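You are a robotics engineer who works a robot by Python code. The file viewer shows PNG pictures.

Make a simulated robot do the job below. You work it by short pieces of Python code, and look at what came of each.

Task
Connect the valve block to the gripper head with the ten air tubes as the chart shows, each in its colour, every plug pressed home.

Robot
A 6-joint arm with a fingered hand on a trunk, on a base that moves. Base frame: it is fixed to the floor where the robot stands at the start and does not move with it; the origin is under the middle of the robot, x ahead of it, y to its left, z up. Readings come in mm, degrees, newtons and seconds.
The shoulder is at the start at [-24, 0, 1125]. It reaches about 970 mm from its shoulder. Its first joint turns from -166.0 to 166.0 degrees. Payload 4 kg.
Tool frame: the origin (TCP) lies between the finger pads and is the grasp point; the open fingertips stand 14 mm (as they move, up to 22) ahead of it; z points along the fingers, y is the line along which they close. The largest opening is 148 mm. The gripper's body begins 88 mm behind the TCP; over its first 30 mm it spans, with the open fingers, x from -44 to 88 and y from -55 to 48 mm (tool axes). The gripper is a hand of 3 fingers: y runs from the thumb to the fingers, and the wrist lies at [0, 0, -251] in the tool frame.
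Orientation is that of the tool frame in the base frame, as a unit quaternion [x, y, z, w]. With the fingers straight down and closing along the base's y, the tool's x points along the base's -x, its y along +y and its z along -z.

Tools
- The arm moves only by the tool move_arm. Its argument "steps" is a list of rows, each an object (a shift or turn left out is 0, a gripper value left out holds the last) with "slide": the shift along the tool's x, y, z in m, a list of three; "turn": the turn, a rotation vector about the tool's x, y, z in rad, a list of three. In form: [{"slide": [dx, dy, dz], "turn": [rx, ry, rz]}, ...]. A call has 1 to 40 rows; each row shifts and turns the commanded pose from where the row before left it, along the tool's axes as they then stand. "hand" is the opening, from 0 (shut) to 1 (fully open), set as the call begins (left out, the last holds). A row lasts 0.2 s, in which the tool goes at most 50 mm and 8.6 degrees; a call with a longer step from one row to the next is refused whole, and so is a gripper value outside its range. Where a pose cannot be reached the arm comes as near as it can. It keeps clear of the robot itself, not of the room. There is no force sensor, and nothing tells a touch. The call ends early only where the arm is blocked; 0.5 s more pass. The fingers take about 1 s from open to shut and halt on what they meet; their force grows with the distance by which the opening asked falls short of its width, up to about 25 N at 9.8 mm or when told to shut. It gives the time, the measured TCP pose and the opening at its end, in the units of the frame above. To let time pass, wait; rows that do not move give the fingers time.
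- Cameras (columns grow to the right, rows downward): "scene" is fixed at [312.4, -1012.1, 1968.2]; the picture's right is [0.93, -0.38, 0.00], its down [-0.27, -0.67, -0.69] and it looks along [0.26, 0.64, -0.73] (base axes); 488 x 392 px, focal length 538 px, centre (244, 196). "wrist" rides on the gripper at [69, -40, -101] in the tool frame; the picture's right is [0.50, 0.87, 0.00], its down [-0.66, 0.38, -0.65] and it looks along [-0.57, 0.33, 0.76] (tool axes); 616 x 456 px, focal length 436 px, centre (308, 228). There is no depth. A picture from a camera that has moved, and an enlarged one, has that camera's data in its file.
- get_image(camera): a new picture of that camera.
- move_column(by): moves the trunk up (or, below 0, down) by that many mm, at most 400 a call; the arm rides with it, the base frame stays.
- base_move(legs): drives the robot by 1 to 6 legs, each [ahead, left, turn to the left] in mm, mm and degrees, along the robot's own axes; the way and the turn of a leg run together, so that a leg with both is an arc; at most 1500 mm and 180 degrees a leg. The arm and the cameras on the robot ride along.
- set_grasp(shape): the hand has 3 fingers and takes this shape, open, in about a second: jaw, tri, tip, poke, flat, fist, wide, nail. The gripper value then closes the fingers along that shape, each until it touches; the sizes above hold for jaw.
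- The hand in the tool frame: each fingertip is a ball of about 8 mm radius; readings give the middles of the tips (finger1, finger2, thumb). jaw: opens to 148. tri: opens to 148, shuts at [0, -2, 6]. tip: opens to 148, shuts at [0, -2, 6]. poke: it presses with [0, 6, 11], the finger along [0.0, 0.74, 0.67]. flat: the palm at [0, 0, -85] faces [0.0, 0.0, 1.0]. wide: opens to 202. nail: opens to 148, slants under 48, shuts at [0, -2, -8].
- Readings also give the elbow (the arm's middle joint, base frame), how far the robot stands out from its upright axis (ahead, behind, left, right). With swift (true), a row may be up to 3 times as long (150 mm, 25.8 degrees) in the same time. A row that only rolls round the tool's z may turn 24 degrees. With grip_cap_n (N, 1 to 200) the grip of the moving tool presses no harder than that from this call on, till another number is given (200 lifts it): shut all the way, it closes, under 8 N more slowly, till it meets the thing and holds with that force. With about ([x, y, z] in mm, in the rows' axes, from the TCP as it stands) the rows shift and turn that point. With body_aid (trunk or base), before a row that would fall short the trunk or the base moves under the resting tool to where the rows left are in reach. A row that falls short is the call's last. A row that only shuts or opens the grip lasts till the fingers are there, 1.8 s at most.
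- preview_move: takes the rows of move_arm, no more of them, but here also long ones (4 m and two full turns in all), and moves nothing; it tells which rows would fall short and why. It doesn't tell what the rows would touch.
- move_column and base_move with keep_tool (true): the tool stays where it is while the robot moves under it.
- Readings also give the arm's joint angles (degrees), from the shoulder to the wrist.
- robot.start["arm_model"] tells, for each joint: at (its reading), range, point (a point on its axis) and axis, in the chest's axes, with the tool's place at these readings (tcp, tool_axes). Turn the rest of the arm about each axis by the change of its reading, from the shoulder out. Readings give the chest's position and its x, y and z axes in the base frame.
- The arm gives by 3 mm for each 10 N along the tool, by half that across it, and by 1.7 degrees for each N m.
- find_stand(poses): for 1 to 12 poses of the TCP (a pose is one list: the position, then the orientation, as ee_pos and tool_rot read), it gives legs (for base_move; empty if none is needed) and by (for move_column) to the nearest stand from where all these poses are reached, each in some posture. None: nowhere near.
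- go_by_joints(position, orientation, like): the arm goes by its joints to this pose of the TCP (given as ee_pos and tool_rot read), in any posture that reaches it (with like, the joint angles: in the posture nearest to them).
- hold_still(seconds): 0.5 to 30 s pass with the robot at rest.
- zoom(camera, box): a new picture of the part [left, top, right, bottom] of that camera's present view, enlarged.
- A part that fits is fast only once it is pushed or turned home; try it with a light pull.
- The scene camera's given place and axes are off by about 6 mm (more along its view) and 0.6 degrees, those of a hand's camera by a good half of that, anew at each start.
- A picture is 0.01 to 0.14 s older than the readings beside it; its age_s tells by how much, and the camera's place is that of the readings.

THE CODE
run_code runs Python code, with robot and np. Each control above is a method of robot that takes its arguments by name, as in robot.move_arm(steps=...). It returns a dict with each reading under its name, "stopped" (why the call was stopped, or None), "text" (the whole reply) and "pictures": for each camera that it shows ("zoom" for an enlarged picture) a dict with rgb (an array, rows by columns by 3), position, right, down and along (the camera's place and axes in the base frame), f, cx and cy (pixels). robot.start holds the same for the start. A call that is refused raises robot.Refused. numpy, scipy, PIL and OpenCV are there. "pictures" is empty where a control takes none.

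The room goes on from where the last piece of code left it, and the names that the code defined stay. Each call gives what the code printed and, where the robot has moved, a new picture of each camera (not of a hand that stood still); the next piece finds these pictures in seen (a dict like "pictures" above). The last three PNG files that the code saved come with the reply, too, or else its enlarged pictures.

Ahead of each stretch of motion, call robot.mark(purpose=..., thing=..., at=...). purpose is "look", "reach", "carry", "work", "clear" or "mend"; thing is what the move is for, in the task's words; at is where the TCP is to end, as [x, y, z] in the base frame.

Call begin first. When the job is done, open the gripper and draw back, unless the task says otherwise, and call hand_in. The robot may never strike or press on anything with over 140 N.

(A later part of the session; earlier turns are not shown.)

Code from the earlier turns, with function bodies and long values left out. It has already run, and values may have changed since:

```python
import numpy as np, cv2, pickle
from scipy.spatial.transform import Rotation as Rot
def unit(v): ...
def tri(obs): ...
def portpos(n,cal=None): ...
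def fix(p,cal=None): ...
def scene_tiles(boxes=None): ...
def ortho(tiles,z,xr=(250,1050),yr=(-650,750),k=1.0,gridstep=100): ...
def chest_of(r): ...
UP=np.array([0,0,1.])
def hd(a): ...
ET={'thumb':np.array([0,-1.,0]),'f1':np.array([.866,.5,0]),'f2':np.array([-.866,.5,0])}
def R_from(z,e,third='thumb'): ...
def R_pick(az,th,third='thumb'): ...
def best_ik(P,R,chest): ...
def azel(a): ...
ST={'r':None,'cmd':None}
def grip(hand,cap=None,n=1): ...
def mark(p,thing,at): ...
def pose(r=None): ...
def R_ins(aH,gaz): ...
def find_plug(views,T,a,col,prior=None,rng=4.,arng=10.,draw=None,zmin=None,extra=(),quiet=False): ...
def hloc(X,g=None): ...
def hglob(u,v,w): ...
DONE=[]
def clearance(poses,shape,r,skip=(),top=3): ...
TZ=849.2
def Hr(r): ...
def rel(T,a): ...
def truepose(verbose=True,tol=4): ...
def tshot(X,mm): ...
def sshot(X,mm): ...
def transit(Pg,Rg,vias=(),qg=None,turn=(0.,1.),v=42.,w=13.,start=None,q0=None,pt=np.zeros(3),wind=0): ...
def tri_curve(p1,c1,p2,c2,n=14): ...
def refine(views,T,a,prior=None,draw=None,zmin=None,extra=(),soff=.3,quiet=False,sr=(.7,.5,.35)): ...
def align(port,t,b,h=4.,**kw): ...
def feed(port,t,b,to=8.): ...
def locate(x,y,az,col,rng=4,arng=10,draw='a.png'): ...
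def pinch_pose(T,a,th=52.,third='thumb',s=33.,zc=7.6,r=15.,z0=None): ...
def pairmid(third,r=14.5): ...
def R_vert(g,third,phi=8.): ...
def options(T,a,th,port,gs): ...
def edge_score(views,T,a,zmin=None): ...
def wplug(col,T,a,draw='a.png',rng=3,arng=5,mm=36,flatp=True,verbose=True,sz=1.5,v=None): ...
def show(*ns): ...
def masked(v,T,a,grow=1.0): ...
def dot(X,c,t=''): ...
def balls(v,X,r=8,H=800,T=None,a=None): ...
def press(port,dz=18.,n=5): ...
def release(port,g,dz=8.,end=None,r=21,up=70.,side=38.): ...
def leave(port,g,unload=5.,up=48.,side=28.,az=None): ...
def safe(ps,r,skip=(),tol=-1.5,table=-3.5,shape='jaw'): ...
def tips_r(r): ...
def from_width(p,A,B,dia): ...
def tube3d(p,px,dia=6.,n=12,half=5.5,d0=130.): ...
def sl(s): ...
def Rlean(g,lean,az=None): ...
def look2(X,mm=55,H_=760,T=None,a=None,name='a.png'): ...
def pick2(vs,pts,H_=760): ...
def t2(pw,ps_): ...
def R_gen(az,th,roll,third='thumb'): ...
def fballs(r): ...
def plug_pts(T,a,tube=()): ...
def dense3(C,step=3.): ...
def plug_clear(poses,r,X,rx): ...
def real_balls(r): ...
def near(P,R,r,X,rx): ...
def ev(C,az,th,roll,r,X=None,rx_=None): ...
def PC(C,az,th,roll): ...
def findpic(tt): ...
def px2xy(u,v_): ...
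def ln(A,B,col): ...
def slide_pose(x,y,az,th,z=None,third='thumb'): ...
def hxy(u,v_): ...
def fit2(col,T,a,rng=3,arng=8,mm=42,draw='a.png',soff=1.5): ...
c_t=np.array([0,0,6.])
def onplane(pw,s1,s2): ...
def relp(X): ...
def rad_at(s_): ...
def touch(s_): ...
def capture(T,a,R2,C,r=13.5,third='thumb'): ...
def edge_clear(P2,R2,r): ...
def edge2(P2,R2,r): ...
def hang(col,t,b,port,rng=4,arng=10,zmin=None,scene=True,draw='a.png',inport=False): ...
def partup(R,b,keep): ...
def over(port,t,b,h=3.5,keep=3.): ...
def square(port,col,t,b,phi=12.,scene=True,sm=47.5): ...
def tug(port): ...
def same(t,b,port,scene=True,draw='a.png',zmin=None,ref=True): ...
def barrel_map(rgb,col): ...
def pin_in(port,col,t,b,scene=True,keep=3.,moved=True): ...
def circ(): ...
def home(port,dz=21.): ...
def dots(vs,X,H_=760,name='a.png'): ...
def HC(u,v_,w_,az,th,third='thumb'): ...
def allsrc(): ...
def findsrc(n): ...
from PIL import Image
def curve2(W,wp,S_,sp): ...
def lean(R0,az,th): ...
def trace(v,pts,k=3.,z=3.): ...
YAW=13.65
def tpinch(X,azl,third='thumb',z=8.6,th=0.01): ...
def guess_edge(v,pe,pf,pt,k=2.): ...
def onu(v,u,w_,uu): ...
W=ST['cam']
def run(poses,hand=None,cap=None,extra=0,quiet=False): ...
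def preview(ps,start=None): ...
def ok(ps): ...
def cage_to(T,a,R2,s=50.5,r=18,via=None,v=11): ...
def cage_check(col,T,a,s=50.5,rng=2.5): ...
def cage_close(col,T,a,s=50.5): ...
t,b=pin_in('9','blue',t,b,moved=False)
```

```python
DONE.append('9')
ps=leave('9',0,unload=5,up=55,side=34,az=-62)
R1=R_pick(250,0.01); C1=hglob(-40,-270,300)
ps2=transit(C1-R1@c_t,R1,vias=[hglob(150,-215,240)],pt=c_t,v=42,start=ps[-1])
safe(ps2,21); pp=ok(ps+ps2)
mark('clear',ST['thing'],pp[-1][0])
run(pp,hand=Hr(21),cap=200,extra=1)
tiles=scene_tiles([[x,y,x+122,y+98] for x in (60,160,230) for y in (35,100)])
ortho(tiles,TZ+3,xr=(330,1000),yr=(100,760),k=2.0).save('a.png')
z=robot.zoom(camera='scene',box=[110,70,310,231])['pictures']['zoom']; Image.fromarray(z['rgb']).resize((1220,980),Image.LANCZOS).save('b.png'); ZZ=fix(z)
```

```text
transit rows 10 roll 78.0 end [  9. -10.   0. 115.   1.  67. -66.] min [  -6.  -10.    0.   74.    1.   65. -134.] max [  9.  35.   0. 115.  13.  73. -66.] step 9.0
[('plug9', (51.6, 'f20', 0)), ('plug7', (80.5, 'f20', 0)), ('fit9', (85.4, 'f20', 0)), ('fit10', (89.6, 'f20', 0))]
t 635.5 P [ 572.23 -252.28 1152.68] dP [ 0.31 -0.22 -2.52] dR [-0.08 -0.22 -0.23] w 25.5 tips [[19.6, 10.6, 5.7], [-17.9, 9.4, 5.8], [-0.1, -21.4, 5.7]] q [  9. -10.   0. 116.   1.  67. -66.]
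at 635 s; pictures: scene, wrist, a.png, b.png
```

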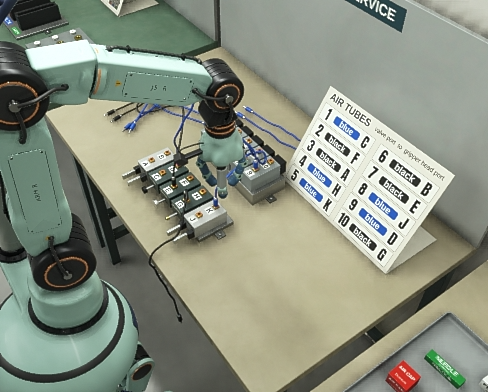

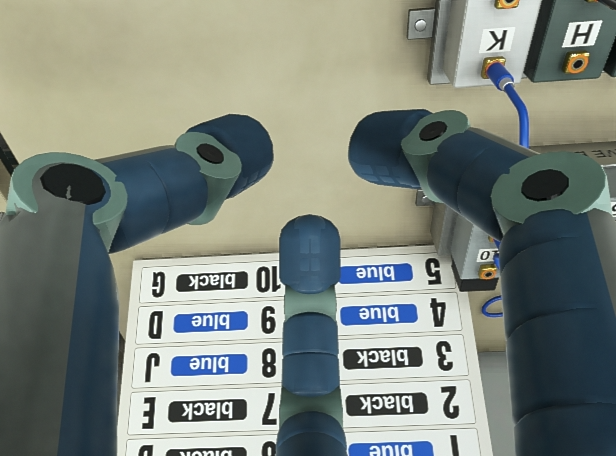

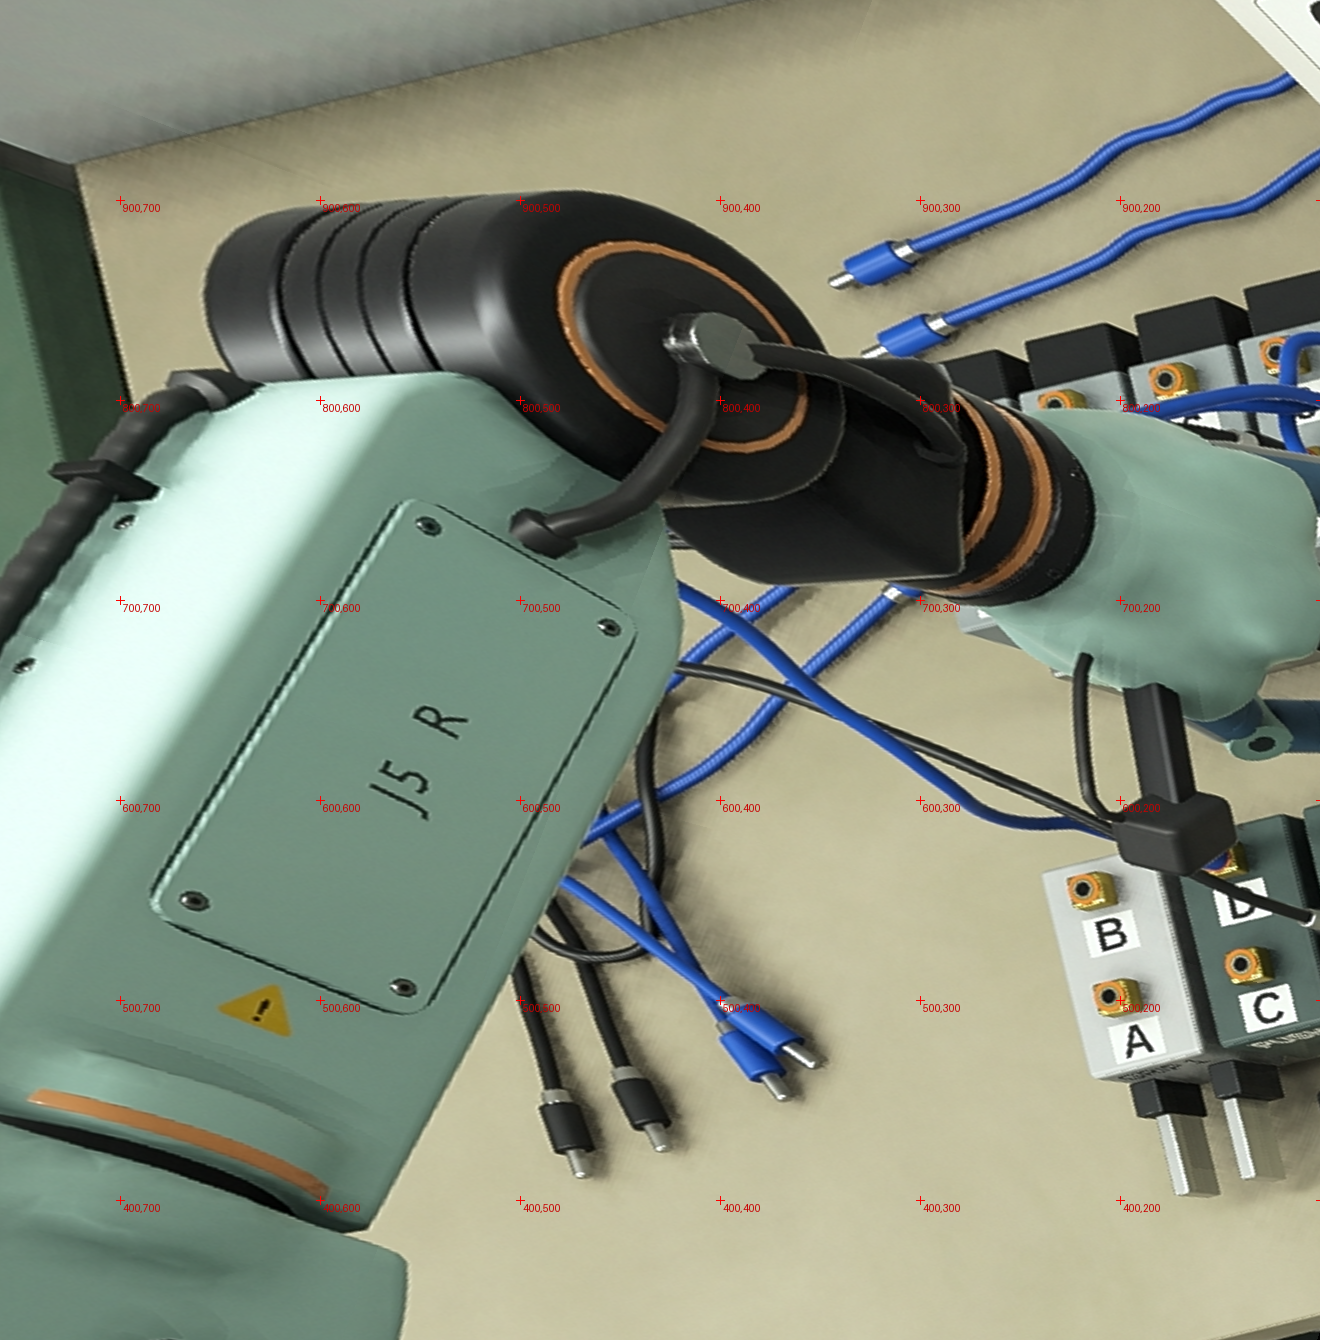

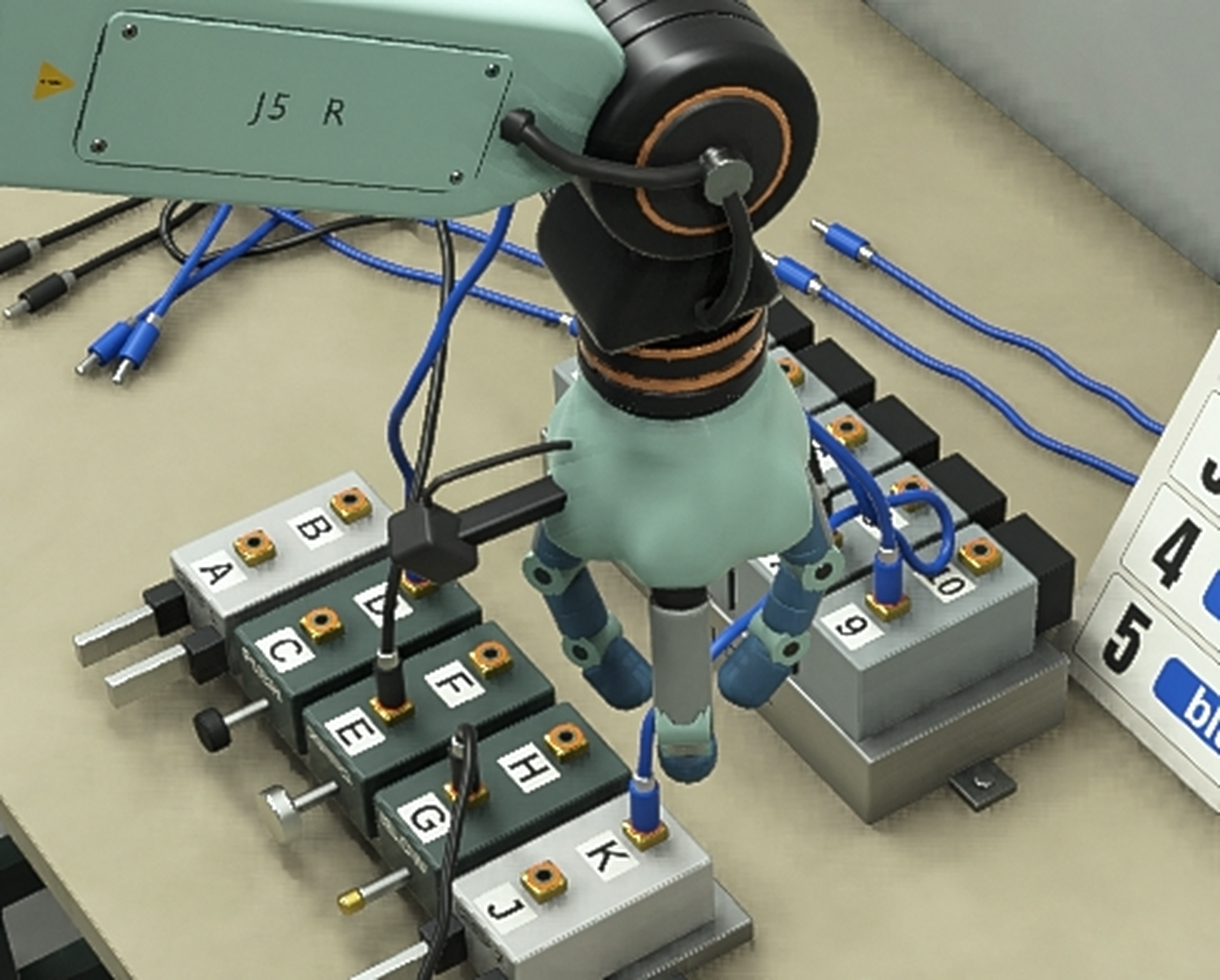

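```python
z=fix(robot.zoom(camera='scene',box=[150,285,212,335])['pictures']['zoom']); Image.fromarray(z['rgb']).resize((976,784),Image.LANCZOS).save('a.png'); ZK=z
Image.fromarray(W['rgb'][20:120,0:100]).resize((700,700),Image.LANCZOS).save('b.png')
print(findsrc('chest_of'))
```

```text
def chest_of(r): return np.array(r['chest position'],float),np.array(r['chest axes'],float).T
at 635 s; pictures: a.png, b.png
```

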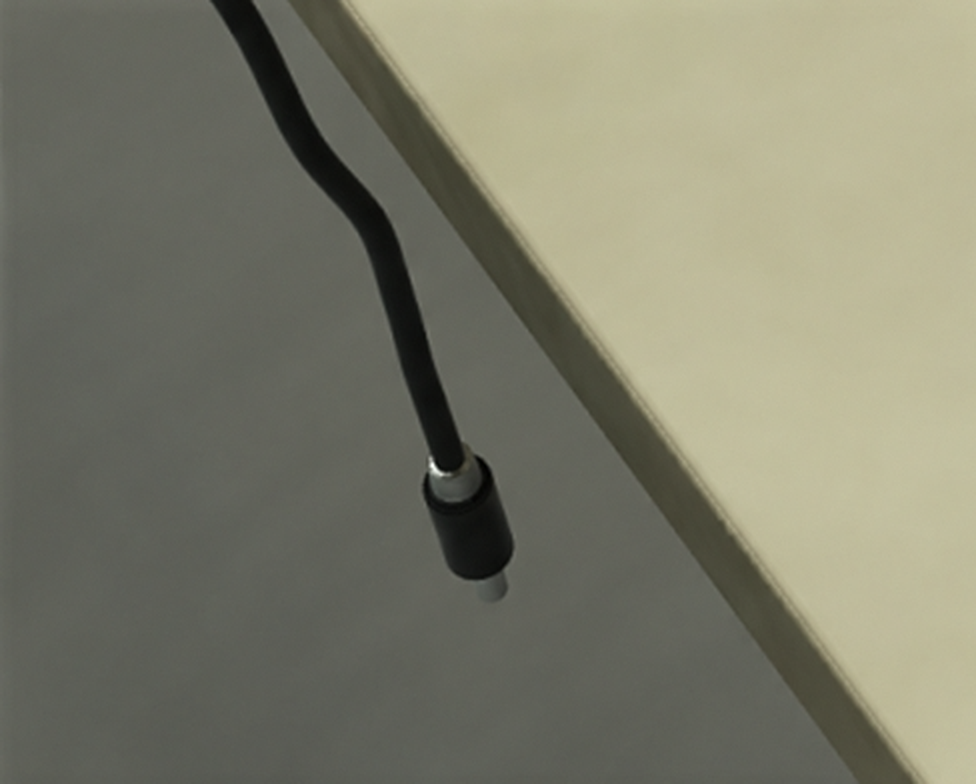

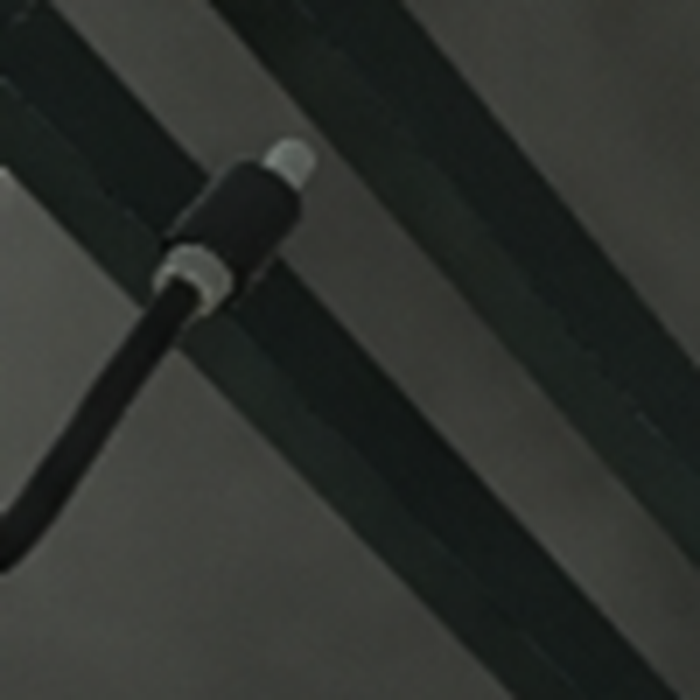

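```python
FK_=tri([(W,186/7,20+291/7),(ZK,450/2,462/2)]); TK=tri([(W,293/7,20+158/7),(ZK,492/2,590/2)]); print(hloc(FK_[0]),FK_[1],hloc(TK[0]),TK[1],np.linalg.norm(TK[0]-FK_[0]))
FK_=FK_[0]; aK=unit(TK[0]-FK_); print(azel(aK))
ch0=chest_of(ST['r']); print(hloc(ch0[0]))
def chest_at(u,v_): 
    p=hglob(u,v_,0); p[2]=ch0[0][2]; return (p,ch0[1])
def R_about(a,az,phi,third):
    """hand phi off the plug's axis a, wrist displaced toward azimuth az, lone finger on that side"""
    e=unit(hd(az)-a*(hd(az)@a)); z=a*np.cos(np.radians(phi))-e*np.sin(np.radians(phi)); return R_from(z,e,third)
for st in ((-385,60),(-385,100),(-385,140)):
    chx=chest_at(*st); print(st)
    for az in (-160,-135):
        for third in ('thumb','f1','f2'):
            R2=R_about(aK,az+YAW,30,third); P2=FK_-aK*5.5-R2@c_t
            q,e=best_ik(P2,R2,chx); print('  cage',az,third,round(e,1),q.round(),hloc(P2+R2@[0,0,-251]).round(),clearance([(P2,R2)],'jaw',19,top=1))
    for g in (170,200,230):
        bb=unit(np.array([0,-.35,1])); R2=R_ins(bb,g+YAW); P2=portpos('10')+UP*60
        q,e=best_ik(P2,R2,chx); print('  10',g,round(e,1),q.round())
```

```text
[-154.25 -192.03 -222.84] [np.float64(0.560525960620248), np.float64(0.5605259606202847)] [-151.67 -195.94 -264.91] [np.float64(0.7081493552210836), np.float64(0.7081493552211134)] 42.331854758149994
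(-43.0, -83.7)
[-417.65 -217.72  282.3 ]
(-385, 60)
  cage -160 thumb 0.1 [ 69.  73.   0. 126. 121.  46. 140.] [-289. -215.    1.] [('table', (35.9, 'wrist', 0))]
  cage -160 f1 0.0 [ 69.  73.   0. 126. 121.  46.  20.] [-289. -215.    1.] [('table', (35.9, 'wrist', 0))]
  cage -160 f2 0.0 [  69.   73.    0.  126.  121.   46. -100.] [-289. -215.    1.] [('table', (17.6, 'cam', 0))]
  cage -135 thumb 0.0 [ 68.  70.   0. 119.  97.  36. 144.] [-259. -262.    7.] [('table', (13.6, 'wrist', 0))]
  cage -135 f1 0.0 [ 68.  70.   0. 119.  97.  36.  24.] [-259. -262.    7.] [('table', (13.6, 'wrist', 0))]
  cage -135 f2 0.0 [ 68.  70.   0. 119.  97.  36. -96.] [-259. -262.    7.] [('table', (13.6, 'wrist', 0))]
  10 170 2.3 [ 15.  52.   0.  44.   0.  96. 172.]
  10 200 0.0 [ 12.  48.   0.  51.  -9.  90. 149.]
  10 230 0.0 [  9.  42.   0.  63. -16.  78. 125.]
(-385, 100)
  cage -160 thumb 0.0 [ 72.  72.   0. 120. 113.  43. 148.] [-289. -215.    1.] [('table', (35.9, 'wrist', 0))]
  cage -160 f1 0.0 [ 72.  72.   0. 120. 113.  43.  28.] [-289. -215.    1.] [('table', (35.9, 'wrist', 0))]
  cage -160 f2 0.0 [ 72.  72.   0. 120. 113.  43. -92.] [-289. -215.    1.] [('table', (17.6, 'cam', 0))]
  cage -135 thumb 0.0 [ 70.  70.   0. 113.  86.  35. 155.] [-259. -262.    7.] [('table', (13.6, 'wrist', 0))]
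  cage -135 f1 0.0 [ 70.  70.   0. 113.  86.  35.  35.] [-259. -262.    7.] [('table', (13.6, 'wrist', 0))]
  cage -135 f2 0.0 [ 70.  70.   0. 113.  86.  35. -85.] [-259. -262.    7.] [('table', (13.6, 'wrist', 0))]
  10 170 0.0 [ 18.  56.   0.  36.  -1. 100. 171.]
  10 200 0.0 [ 15.  51.   0.  46.  -9.  92. 145.]
  10 230 0.0 [ 12.  43.   0.  60. -16.  78. 122.]
(-385, 140)
  cage -160 thumb 0.0 [ 74.  72.   0. 114. 105.  40. 157.] [-289. -215.    1.] [('table', (35.9, 'wrist', 0))]
  cage -160 f1 0.0 [ 74.  72.   0. 114. 105.  41.  37.] [-289. -215.    1.] [('table', (35.9, 'wrist', 0))]
  cage -160 f2 0.0 [ 74.  72.   0. 114. 105.  40. -83.] [-289. -215.    1.] [('table', (17.6, 'cam', 0))]
  cage -135 thumb 0.0 [ 72.  71.   0. 106.  76.  36. 165.] [-259. -262.    7.] [('table', (13.6, 'wrist', 0))]
  cage -135 f1 0.0 [ 72.  71.   0. 106.  76.  36.  45.] [-259. -262.    7.] [('table', (13.6, 'wrist', 0))]
  cage -135 f2 0.0 [ 72.  71.   0. 106.  76.  36. -75.] [-259. -262.    7.] [('table', (13.6, 'wrist', 0))]
  10 170 0.0 [ 22.  63.   0.  22.  -1. 107. 168.]
  10 200 0.0 [ 18.  54.   0.  39. -10.  94. 142.]
  10 230 0.0 [ 16.  45.   0.  57. -16.  79. 118.]
at 635 s; pictures: none, as the robot has not moved
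```

```python
ST['thing']='black tube 10-G'; mark('reach',ST['thing'],FK_)
r=robot.base_move(legs=[[31,318,0]],keep_tool=True); ST['r']=r; print(r['text'])
ST['cmd']=pose(); ch=chest_of(r); print(hloc(ch[0]))
```

```text
time: 642.7
ee_pos: [570.9, -247.8, 1153.8]
tool_rot: [0.176, 0.984, -0.001, 0.001]
grip_width: 25.5
shape: jaw
fingertips: [[19.6, 10.6, 5.7], [-17.9, 9.4, 5.8], [-0.1, -21.4, 5.7]]
joint angles: [52.7, 12.2, 0.0, 91.0, 6.1, 72.2, -110.9]
elbow: [308.7, -24.9, 1474.6]
trunk travel left (down, up): [-277.0, 39.0]
robot x, y, heading: [199.2, 44.1, 12.9]
stands out: [358.0, 276.0, 349.0, 427.0]
chest position: [147.7, 31.7, 1132.0]
chest axes: [[0.9656, 0.2253, -0.1298], [-0.2272, 0.9739, 0.0001], [0.1264, 0.0293, 0.9915]]
[-385.25  105.88  282.8 ]
at 643 s; pictures: scene, wrist
```

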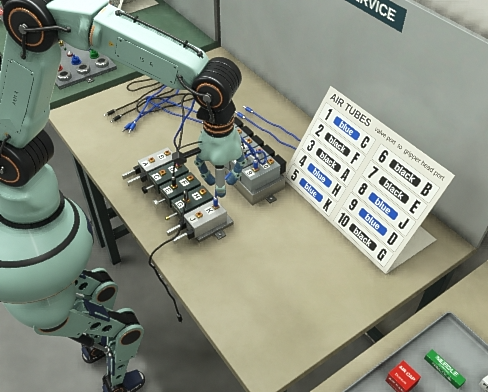

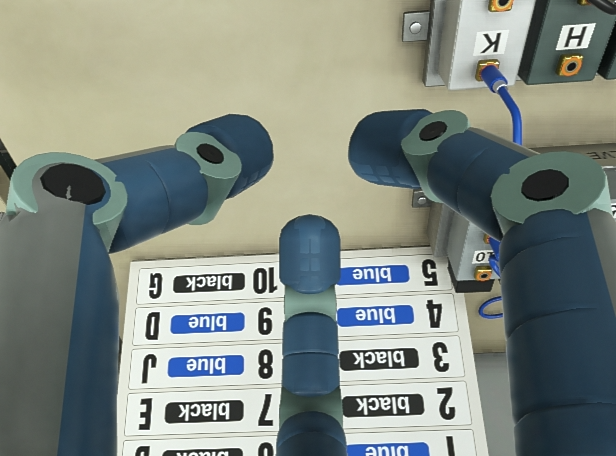

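```python
P,R=pose(); ST['cmd']=(P,R)
a=aK.copy(); T=FK_+a*45; azh=-155+YAW
Rg=R_about(a,azh,31,'f1'); C=T-a*50.5+hd(azh)*42+UP*3
ps=transit(C-Rg@c_t,Rg,vias=[hglob(-200,-265,170),hglob(-255,-245,0),hglob(-235,-225,-130)],pt=c_t,v=42,turn=(0.,.9))
safe(ps,24); ok(ps)
run(ps,hand=Hr(23),extra=1)
truepose(verbose=False); vs=look2(T-a*35,55,T=T,a=a)
```

```text
roll -91.0 fails 155.5 [  53.    9.    0.   91.    6.   35. -172.] [  87.   72.    0.  129.   98.   72. -111.]
transit rows 30 roll 269.0 end [ 79.  72.   0. 116.  98.  40.  32.] min [  53.    9.    0.   91.    6.   35. -111.] max [ 88.  72.   0. 129.  98.  72.  34.] step 8.0
[('table', (24.5, 'th2', 21)), ('bar', (119.6, 'th2', 18)), ('carrier', (151.1, 'th2', 19)), ('plate', (156.9, 'th2', 20))]
t 649.1 P [ 407.35 -228.59  642.25] dP [0.93 2.04 2.36] dR [-0.09  0.24  0.2 ] w 29.4 tips [[20.0, 11.9, 5.8], [-20.5, 10.9, 5.6], [0.3, -22.8, 6.5]] q [ 78.  72.   0. 116.  98.  40.  32.]
at 649 s; pictures: scene, wrist, a.png
```

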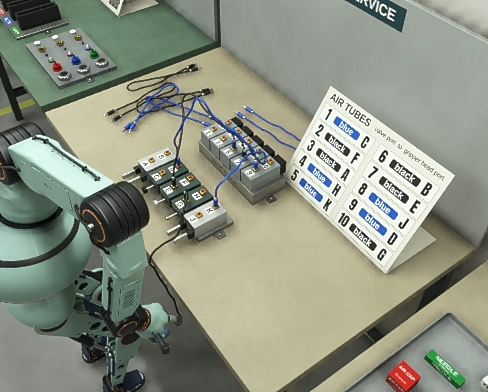

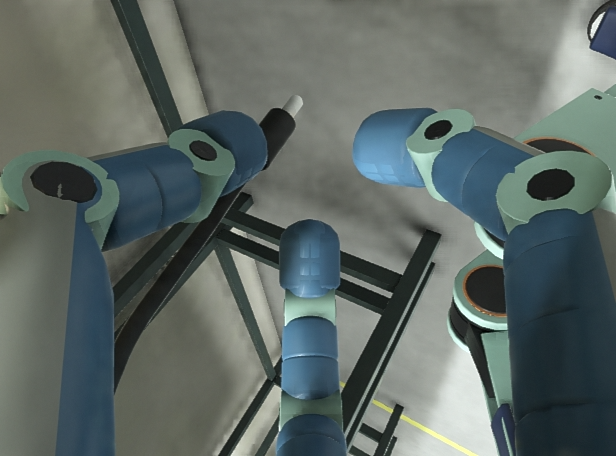

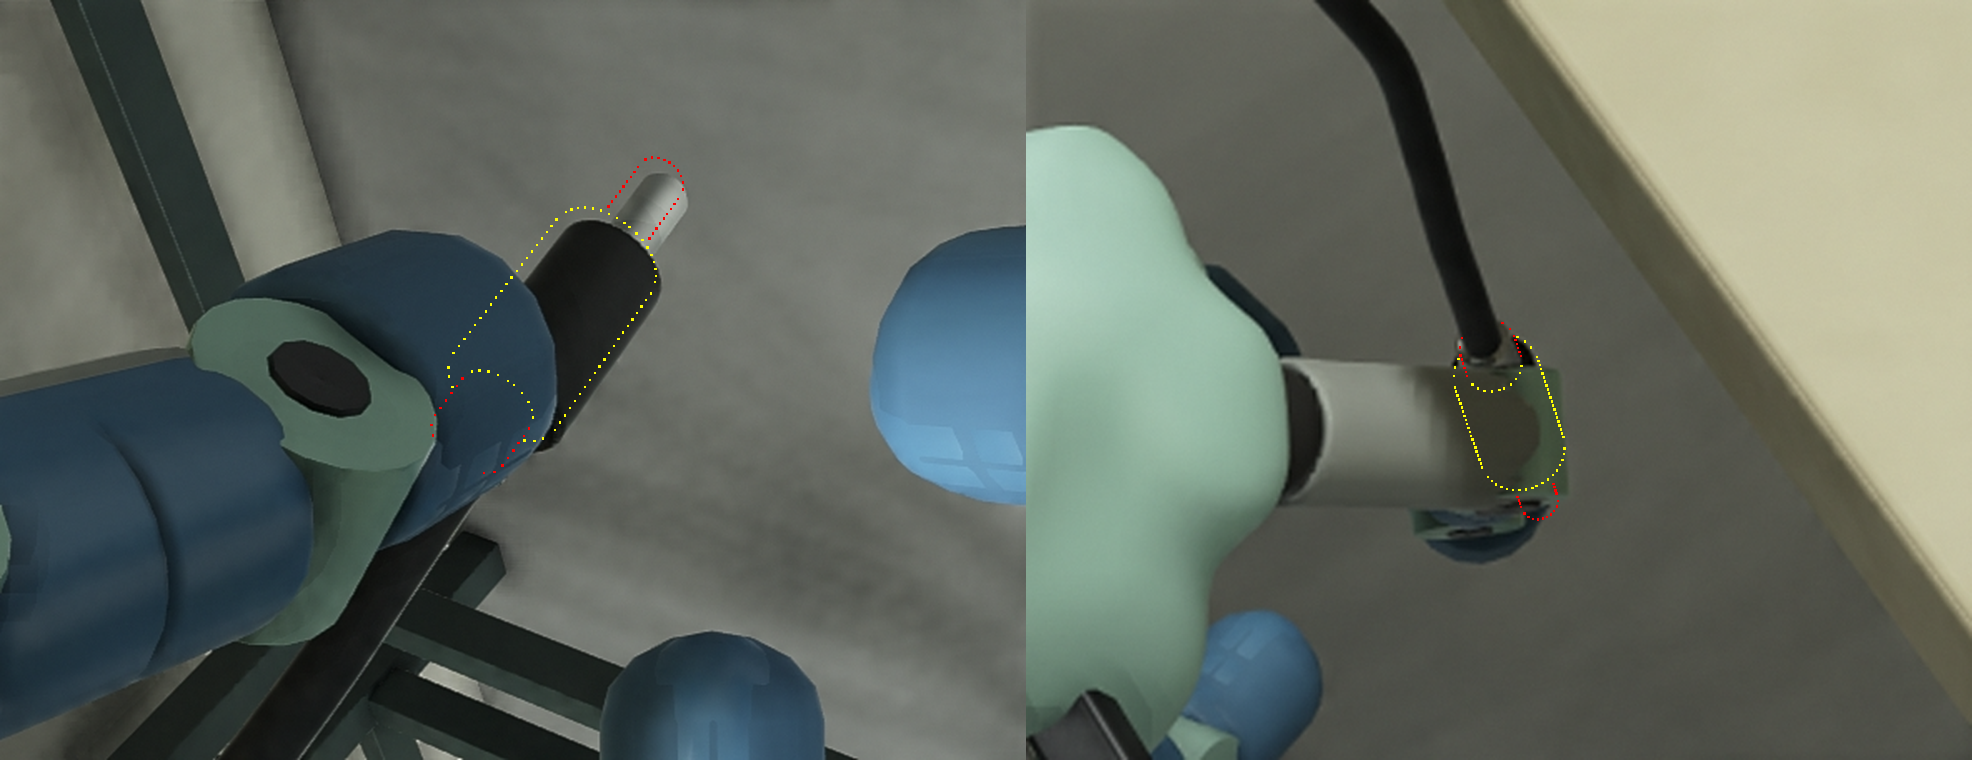

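```python
def fit3(col,T,a,sv,rng=3,arng=8,mm=42,draw='a.png',soff=1.5):
    X=T-a*25; vs=[tshot(X,mm),sv]; ST['vs']=vs
    T,a=find_plug(vs,T,a,col,rng=rng,arng=arng,quiet=True); T,a=refine(vs,T,a,draw=draw,soff=soff)
    print('tip H',hloc(T).round(1),azel(a),'s50',hloc(T-a*50).round(1)); return T,a
T,a=fit3('black',T,a,ZK)
R2=R_about(a,azh,31,'f1'); print(np.degrees(Rot.from_matrix(R2.T@pose()[1]).magnitude()),capture(T,a,R2,T-a*50,third='f1'))
```

```text
refined [ 445.93 -203.57  580.2 ] (-34.6, -84.6) n 258 inl 164 med 0.058 off [0.24 1.1 ] sd [0.24 0.46 0.47]
tip H [-151.  -193.1 -269. ] (-34.6, -84.6) s50 [-154.1 -189.6 -219.2]
1.3583096613583818 (np.float64(4.650550566013479), array([43.05, 53.48, 53.48]))
at 649 s; pictures: a.png
```

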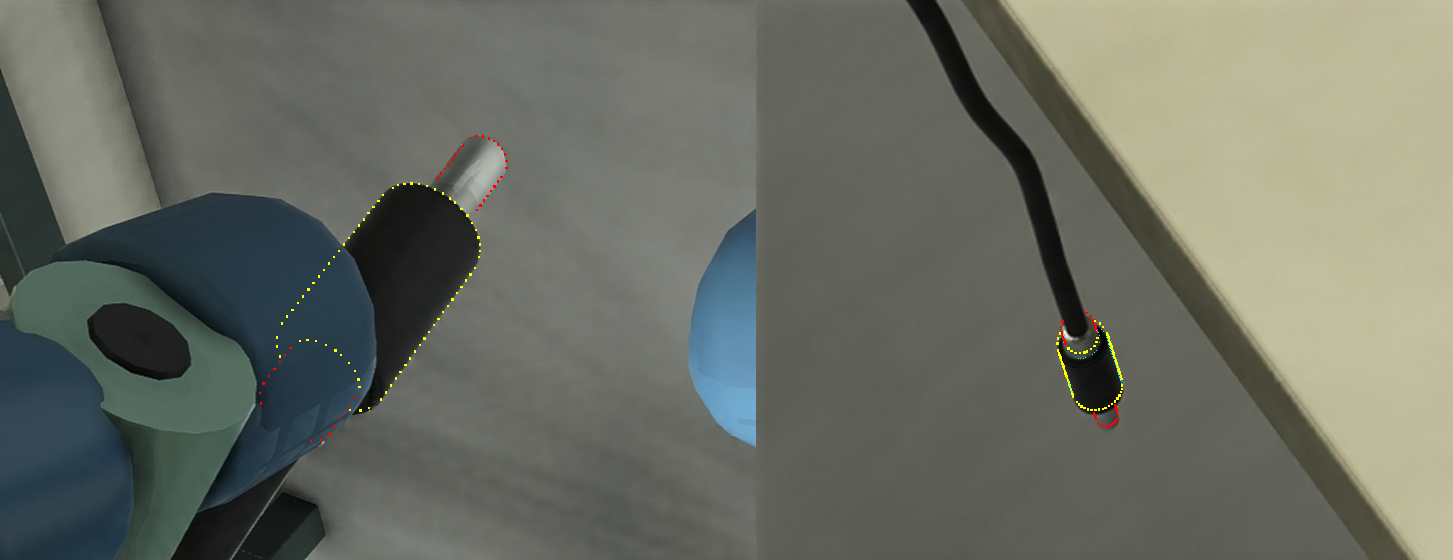

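```python
R2=R_about(a,azh,33,'f1')
cage_to(T,a,R2,s=49.5,r=19)
truepose(verbose=False); T,a=fit3('black',T,a,ZK,rng=2.5,arng=6); rel(T,a)
P,R=pose(); d=circ()-(T-a*49.5); print('centre off: along',(d@a).round(1),'tool xy',(R.T@(d-a*(d@a))).round(1))
```

```text
transit rows 6 roll 1.0 end [ 73.  73.   0. 115. 101.  43.  34.] min [ 73.  72.   0. 115.  98.  40.  32.] max [ 78.  73.   0. 116. 101.  43.  34.] step 1.0
[(25.1, 'f20'), (18.2, 'f20'), (12.2, 'f20'), (8.3, 'f20'), (5.2, 'f10'), (1.5, 'f10')]
[('table', (42.3, 'wrist', 5)), ('bar', (133.0, 'wrist', 5)), ('plate', (153.2, 'palm', 5)), ('carrier', (156.4, 'palm', 5))]
t 650.5 P [ 438.84 -203.44  633.88] dP [-0.32 -0.74 -0.53] dR [-0.09 -0.25 -0.04] w 22.0 tips [[16.0, 10.1, 6.3], [-15.8, 9.0, 6.5], [-0.1, -18.5, 5.8]] q [ 73.  74.   0. 115. 101.  43.  34.]
refined [ 445.73 -204.99  581.42] (-21.6, -84.4) n 286 inl 186 med 0.069 off [0.14 0.19] sd [0.11 0.26 0.27]
tip H [-151.5 -194.5 -267.8] (-21.6, -84.4) s50 [-155.5 -191.7 -218. ]
f1: s 37.5 lat -11.9 up -8.6 z -231.3 | f2: s 52.1 lat 16.4 up -9.9 z -216.9 | th: s 53.0 lat 0.5 up 17.5 z -213.3 r [18.9 18.2 18.5] tz [6.3 6.5 5.8]
centre off: along 2.0 tool xy [-1.3  0.3  0.6]
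at 651 s; pictures: scene, wrist, a.png
```

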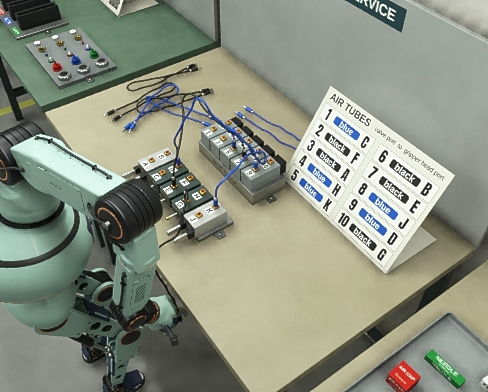

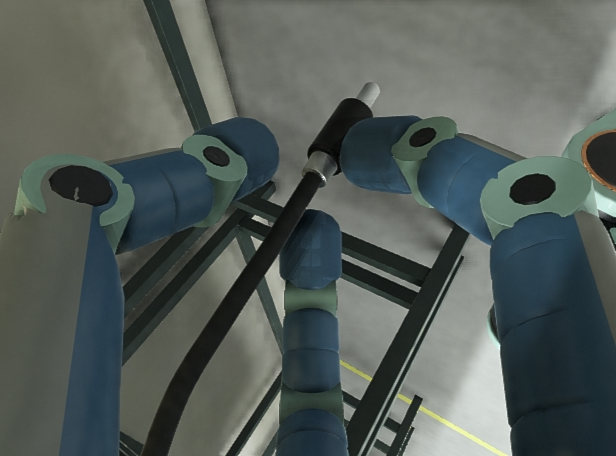

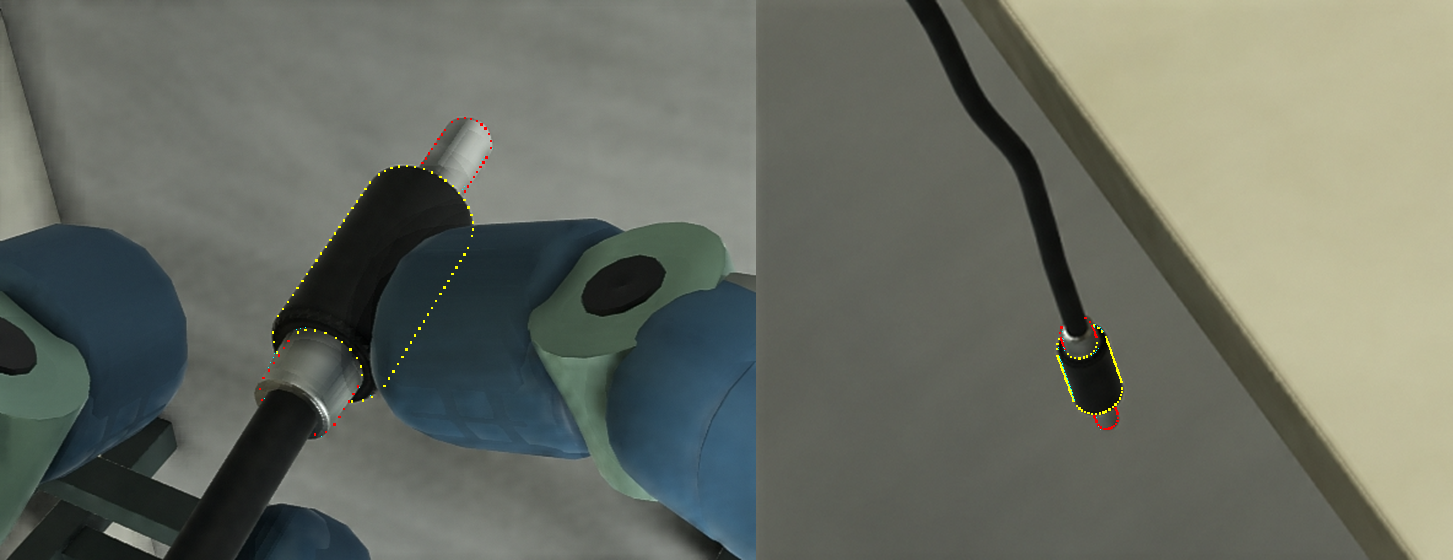

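```python
def infit(col,t,b,rng=4,arng=14,draw='a.png'):
    """plug in the cage, by the wrist camera alone"""
    truepose(verbose=False); P,R=pose(); T,a=P+R@t,R@b; v=tshot(T-a*20,40); c=circ()
    def pr(t_,a_):
        d=c[:,None]-np.atleast_2d(t_).T; A=np.atleast_2d(a_).T; e=d-A*(d*A).sum(0); e=e/1.2
        return list(e if np.ndim(t_)>1 else e[:,0])
    T,a=find_plug([v],T,a,col,rng=rng,arng=arng,quiet=True,prior=pr); T,a=refine([v],T,a,prior=pr,draw=draw,quiet=True)
    t=R.T@(T-P); b=R.T@a; print('t',t,'b',b,'phi',np.degrees(np.arccos(b[2])).round(1),'s',((T-c)@a).round(1)); return t,b
P,R=pose(); ST['cmd']=(P,R); run([(P-d,R)],quiet=True); grip(0,14)
b=unit(np.array([0,0,1.])+ET['f1']*np.tan(np.radians(20))); t=c_t+b*53
t,b=infit('black',t,b,rng=6,arng=16)
```

```text
t 652.3 P [ 439.11 -204.81  636.1 ] dP [0.79 0.03 0.18] dR [ 0.   -0.03 -0.13] w 0.1 tips [[7.7, 4.2, 6.3], [-9.7, 5.8, 7.6], [-0.8, -8.7, 7.9]] q [ 74.  73.   0. 116. 101.  43.  34.]
Traceback (most recent call last):
  File "code388", line 11, in <module>
    t,b=infit('black',t,b,rng=6,arng=16)
        ~~~~~^^^^^^^^^^^^^^^^^^^^^^^^^^^
  File "code388", line 7, in infit
    T,a=find_plug([v],T,a,col,rng=rng,arng=arng,quiet=True,prior=pr); T,a=refine([v],T,a,prior=pr,draw=draw,quiet=True)
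        ~~~~~~~~~^^^^^^^^^^^^^^^^^^^^^^^^^^^^^^^^^^^^^^^^^^^^^^^^^^^
  File "code388", line 5, in pr
    d=c[:,None]-np.atleast_2d(t_).T; A=np.atleast_2d(a_).T; e=d-A*(d*A).sum(0); e=e/1.2
      ~~~~~~~~~^~~~~~~~~~~~~~~~~~~~
ValueError: operands could not be broadcast together with shapes (3,1) (1501,3)
at 653 s; pictures: scene, wrist, 1840_zoom.png
```

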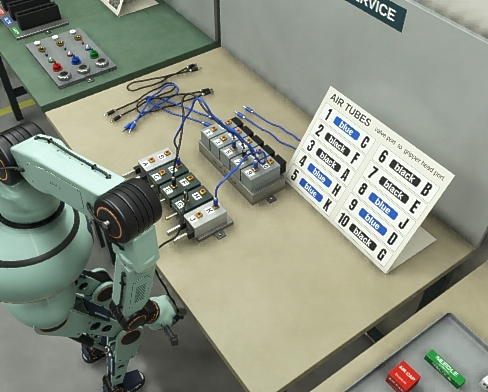

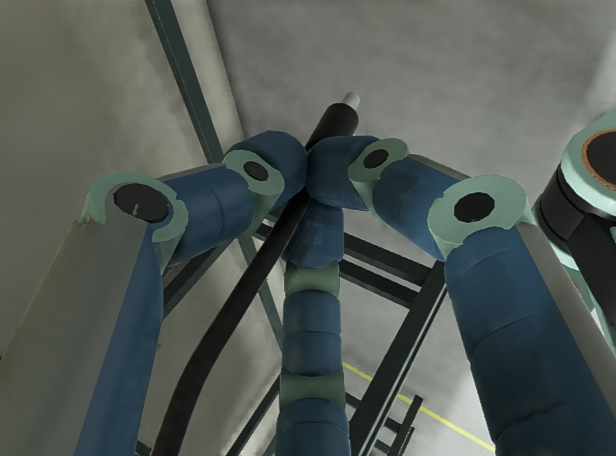

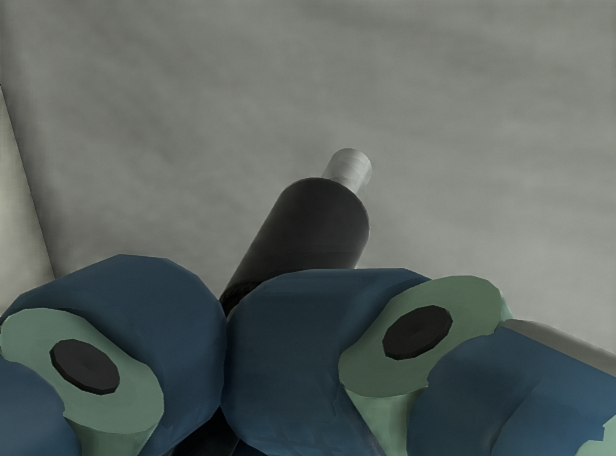

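```python
def infit(col,t,b,rng=4,arng=14,draw='a.png'):
    """plug in the cage, by the wrist camera alone"""
    truepose(verbose=False); P,R=pose(); T,a=P+R@t,R@b; v=tshot(T-a*20,40); c=circ()
    def pr(t_,a_):
        d=(c-t_.T).T; e=d-a_*(d*a_).sum(0); return list(e/1.2)
    T,a=find_plug([v],T,a,col,rng=rng,arng=arng,quiet=True,prior=pr); T,a=refine([v],T,a,prior=pr,draw=draw,quiet=True)
    t=R.T@(T-P); b=R.T@a; print('t',t,'b',b,'phi',np.degrees(np.arccos(b[2])).round(1),'s',((T-c)@a).round(1)); return t,b
t,b=infit('black',t,b,rng=6,arng=16,draw='b.png')
P,R=pose(); ST['cmd']=(P,R)
R1=R_about(-UP,-135+YAW,14,'f1'); C1=hglob(-205,-235,95)
ps=transit(C1-R1@c_t,R1,vias=[hglob(-215,-210,-175),hglob(-240,-228,-30)],pt=c_t,v=42,turn=(.3,1.))
print([hloc(p[0]+p[1]@t).round().tolist() for p in ps]); safe(ps,10)
R10=R_ins(b,220+YAW); X10=hglob(205,-190,135)
ps2=transit(X10-R10@t,R10,vias=[hglob(-130,-255,150),hglob(20,-275,205),hglob(160,-235,175)],pt=t,v=42,start=ps[-1],q0=ST['qend'])
safe(ps2,10); pp=ok(ps[:-1]+ps2); print(len(pp))
```

```text
t [12.61 12.47 57.78] b [0.27 0.23 0.93] phi 21.2 s 53.7
transit rows 12 roll -16.0 end [ 75.  20.   0. 124.  28.  45.  97.] min [ 74.  20.   0. 116.  28.  37.  34.] max [ 87.  73.   0. 128. 101.  45.  97.] step 10.0
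[[-146.0, -187.0, -266.0], [-164.0, -193.0, -254.0], [-188.0, -201.0, -230.0], [-203.0, -207.0, -198.0], [-214.0, -212.0, -163.0], [-222.0, -218.0, -128.0], [-226.0, -222.0, -93.0], [-227.0, -226.0, -57.0], [-222.0, -229.0, -22.0], [-216.0, -232.0, 11.0], [-212.0, -234.0, 33.0], [-211.0, -235.0, 41.0]]
[('table', (29.5, 'th1', 6)), ('bar', (118.5, 'f20', 9)), ('carrier', (143.6, 'th0', 9)), ('mod', (153.3, 'th0', 11))]
roll 175.0 fails 178.3 [ 21.  14.   0.  47. -16.  45.  97.] [ 75.  48.   0. 124.  28.  89. 172.]
transit rows 20 roll -185.0 end [ 21.  48.   0.  47. -16.  89. -10.] min [ 21.  10.   0.  47. -16.  45. -10.] max [ 75.  48.   0. 124.  28.  89.  97.] step 9.0
[('plug9', (83.2, 'f10', 19)), ('table', (91.1, 'th0', 0)), ('valve', (96.0, 'f10', 19)), ('fit10', (97.5, 'f10', 19))]
31
at 653 s; pictures: scene, wrist, b.png
```

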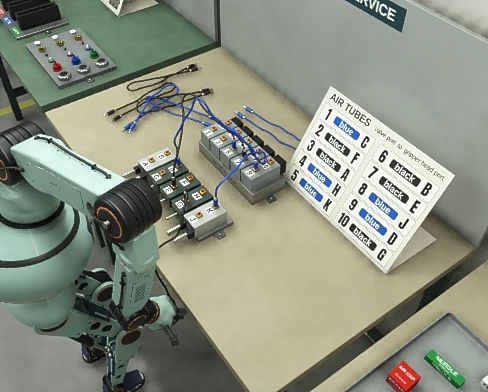

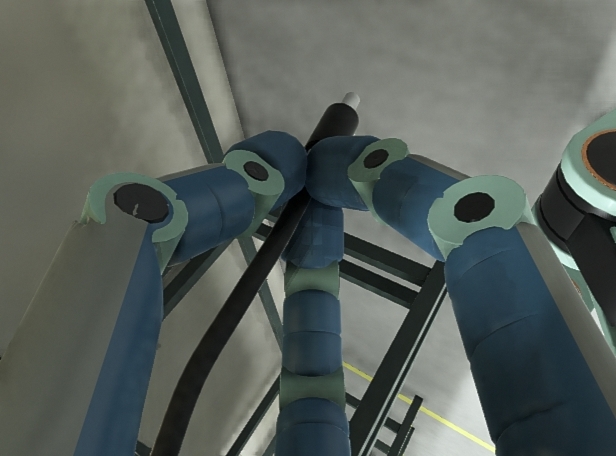

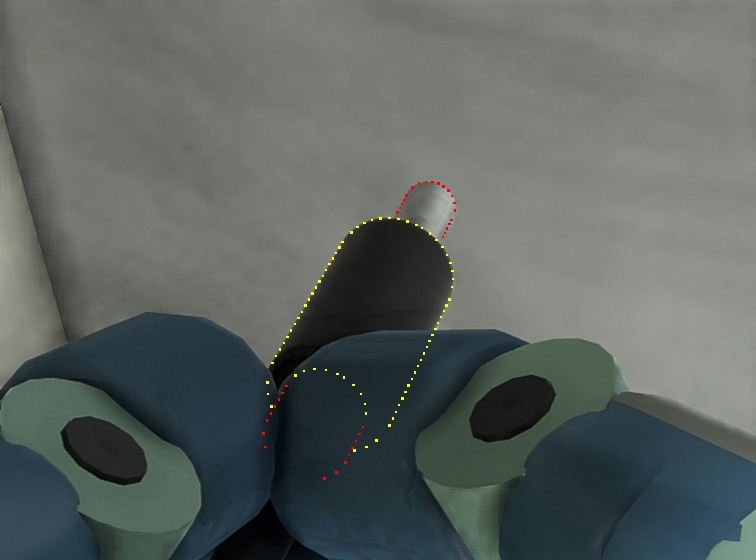

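```python
mark('carry',ST['thing'],portpos('10')+UP*70)
run(pp,extra=1)
t,b=hang('black',t,b,'10',rng=5,arng=14)
v=sshot(portpos('10')+UP*30,80); Image.fromarray(v['rgb']).resize((976,784),Image.LANCZOS).save('b.png')
```

```text
t 659.2 P [ 794.1  -114.97 1042.13] dP [ 1.45 -2.78 -2.34] dR [ 0.35 -0.03 -0.26] w 0.1 tips [[4.9, 3.3, 5.6], [-8.6, 5.6, 7.3], [-0.1, -9.9, 8.1]] q [ 21.  49.   0.  46. -15.  89. -10.]
refined [ 791.21 -119.31  983.23] (-133.4, -88.4) n 244 inl 194 med 0.06 off [ 0.02 -0.17] sd [0.03 0.17 0.24]
t [11.98 10.81 56.89] b [0.25 0.21 0.94] phi 19.3 tip-port [ -0.02 -91.34  32.8 ] lean [-1.1  -1.16]
at 659 s; pictures: scene, wrist, a.png, b.png
```

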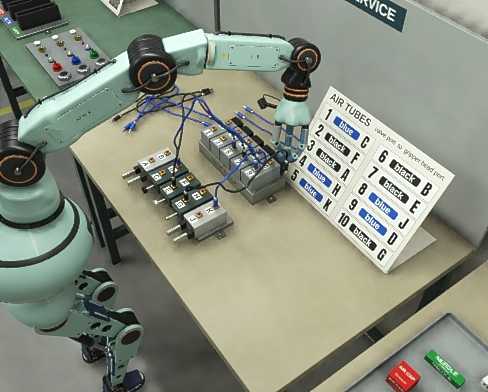

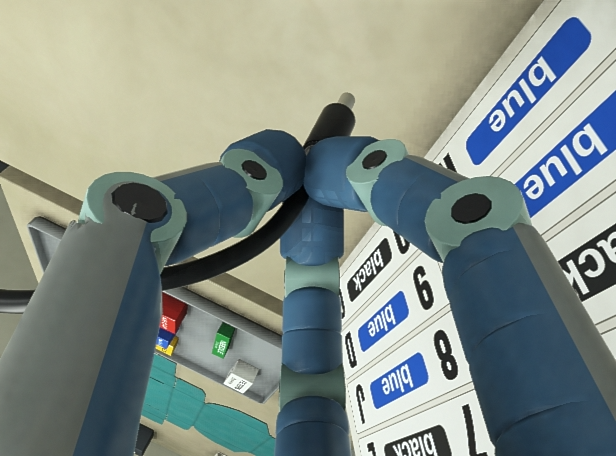

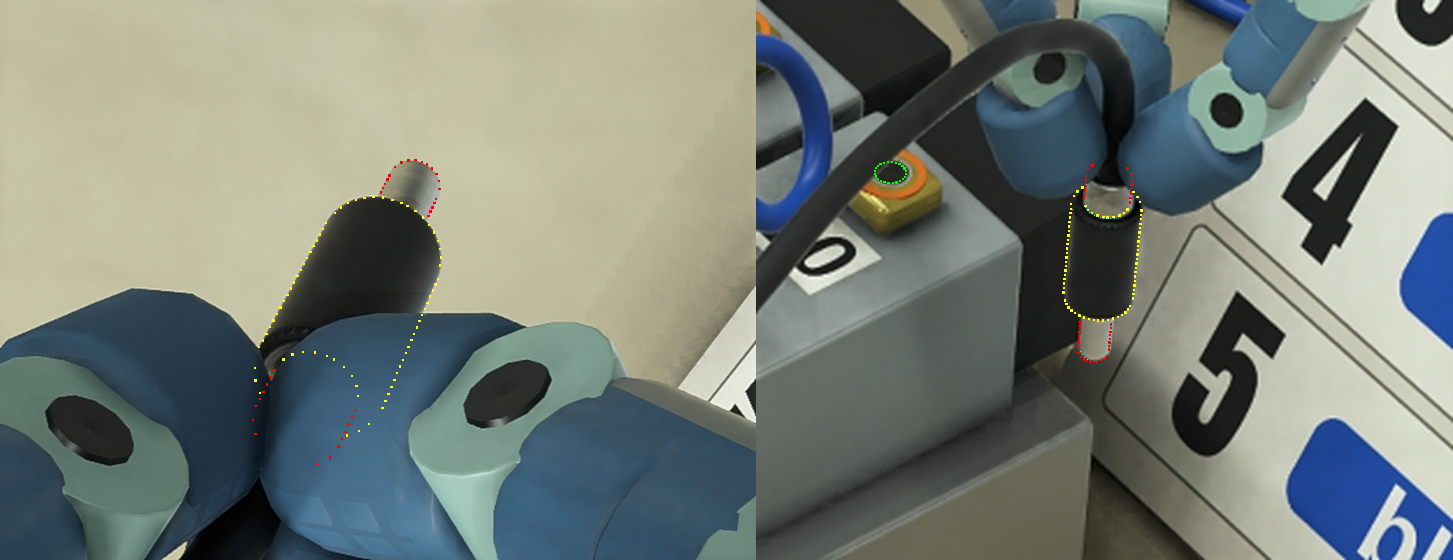

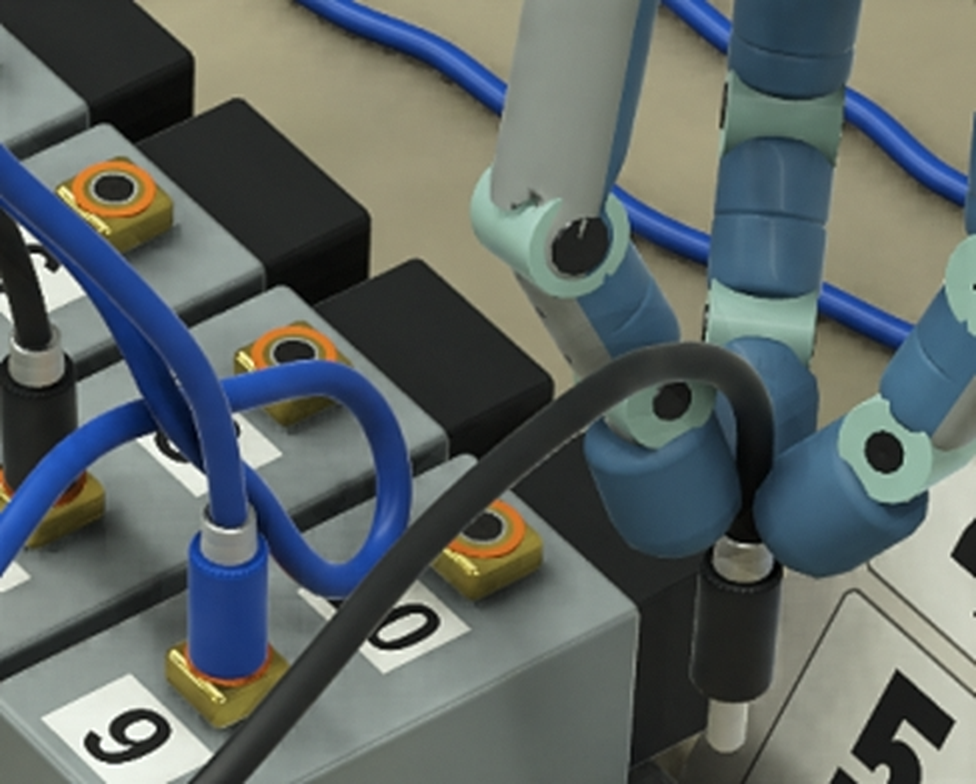

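```python
def approach(port,t,b,g,vias=(),h=8.,v=16):
    P,R=pose(); ST['cmd']=(P,R); R2=R_ins(b,g); q=portpos(port)
    ps=transit(q+UP*h-R2@t,R2,vias=list(vias),pt=t,v=v); safe(ps,10); ok(ps); mark('carry',ST['thing'],ps[-1][0]); run(ps,extra=1)
approach('10',t,b,220+YAW,vias=[hglob(222,-135,116)])
t,b=hang('black',t,b,'10',rng=3,arng=8)
```

```text
transit rows 9 roll -0.0 end [ 13.  46.   0.  53. -14.  85.  -2.] min [ 13.  46.   0.  46. -15.  85. -10.] max [ 21.  49.   0.  53. -14.  89.  -2.] step 1.0
[('plug9', (36.6, 'th0', 8)), ('fit10', (47.8, 'f10', 8)), ('plug7', (55.1, 'th0', 8)), ('valve', (55.7, 'f10', 8))]
t 661.5 P [ 790.36  -25.13 1017.88] dP [-2.62 -0.31  0.42] dR [0.1  0.17 0.29] w 0.1 tips [[4.9, 3.3, 5.6], [-8.6, 5.6, 7.3], [-0.1, -9.9, 8.1]] q [ 13.  46.   0.  54. -14.  85.  -2.]
refined [787.68 -27.25 958.73] (118.2, -87.6) n 234 inl 177 med 0.053 off [-0.4  -0.03] sd [0.04 0.15 0.24]
t [12.98 10.12 56.91] b [0.29 0.2  0.94] phi 20.4 tip-port [-3.56  0.72  8.29] lean [-1.13  2.11]
at 662 s; pictures: scene, wrist, a.png
```

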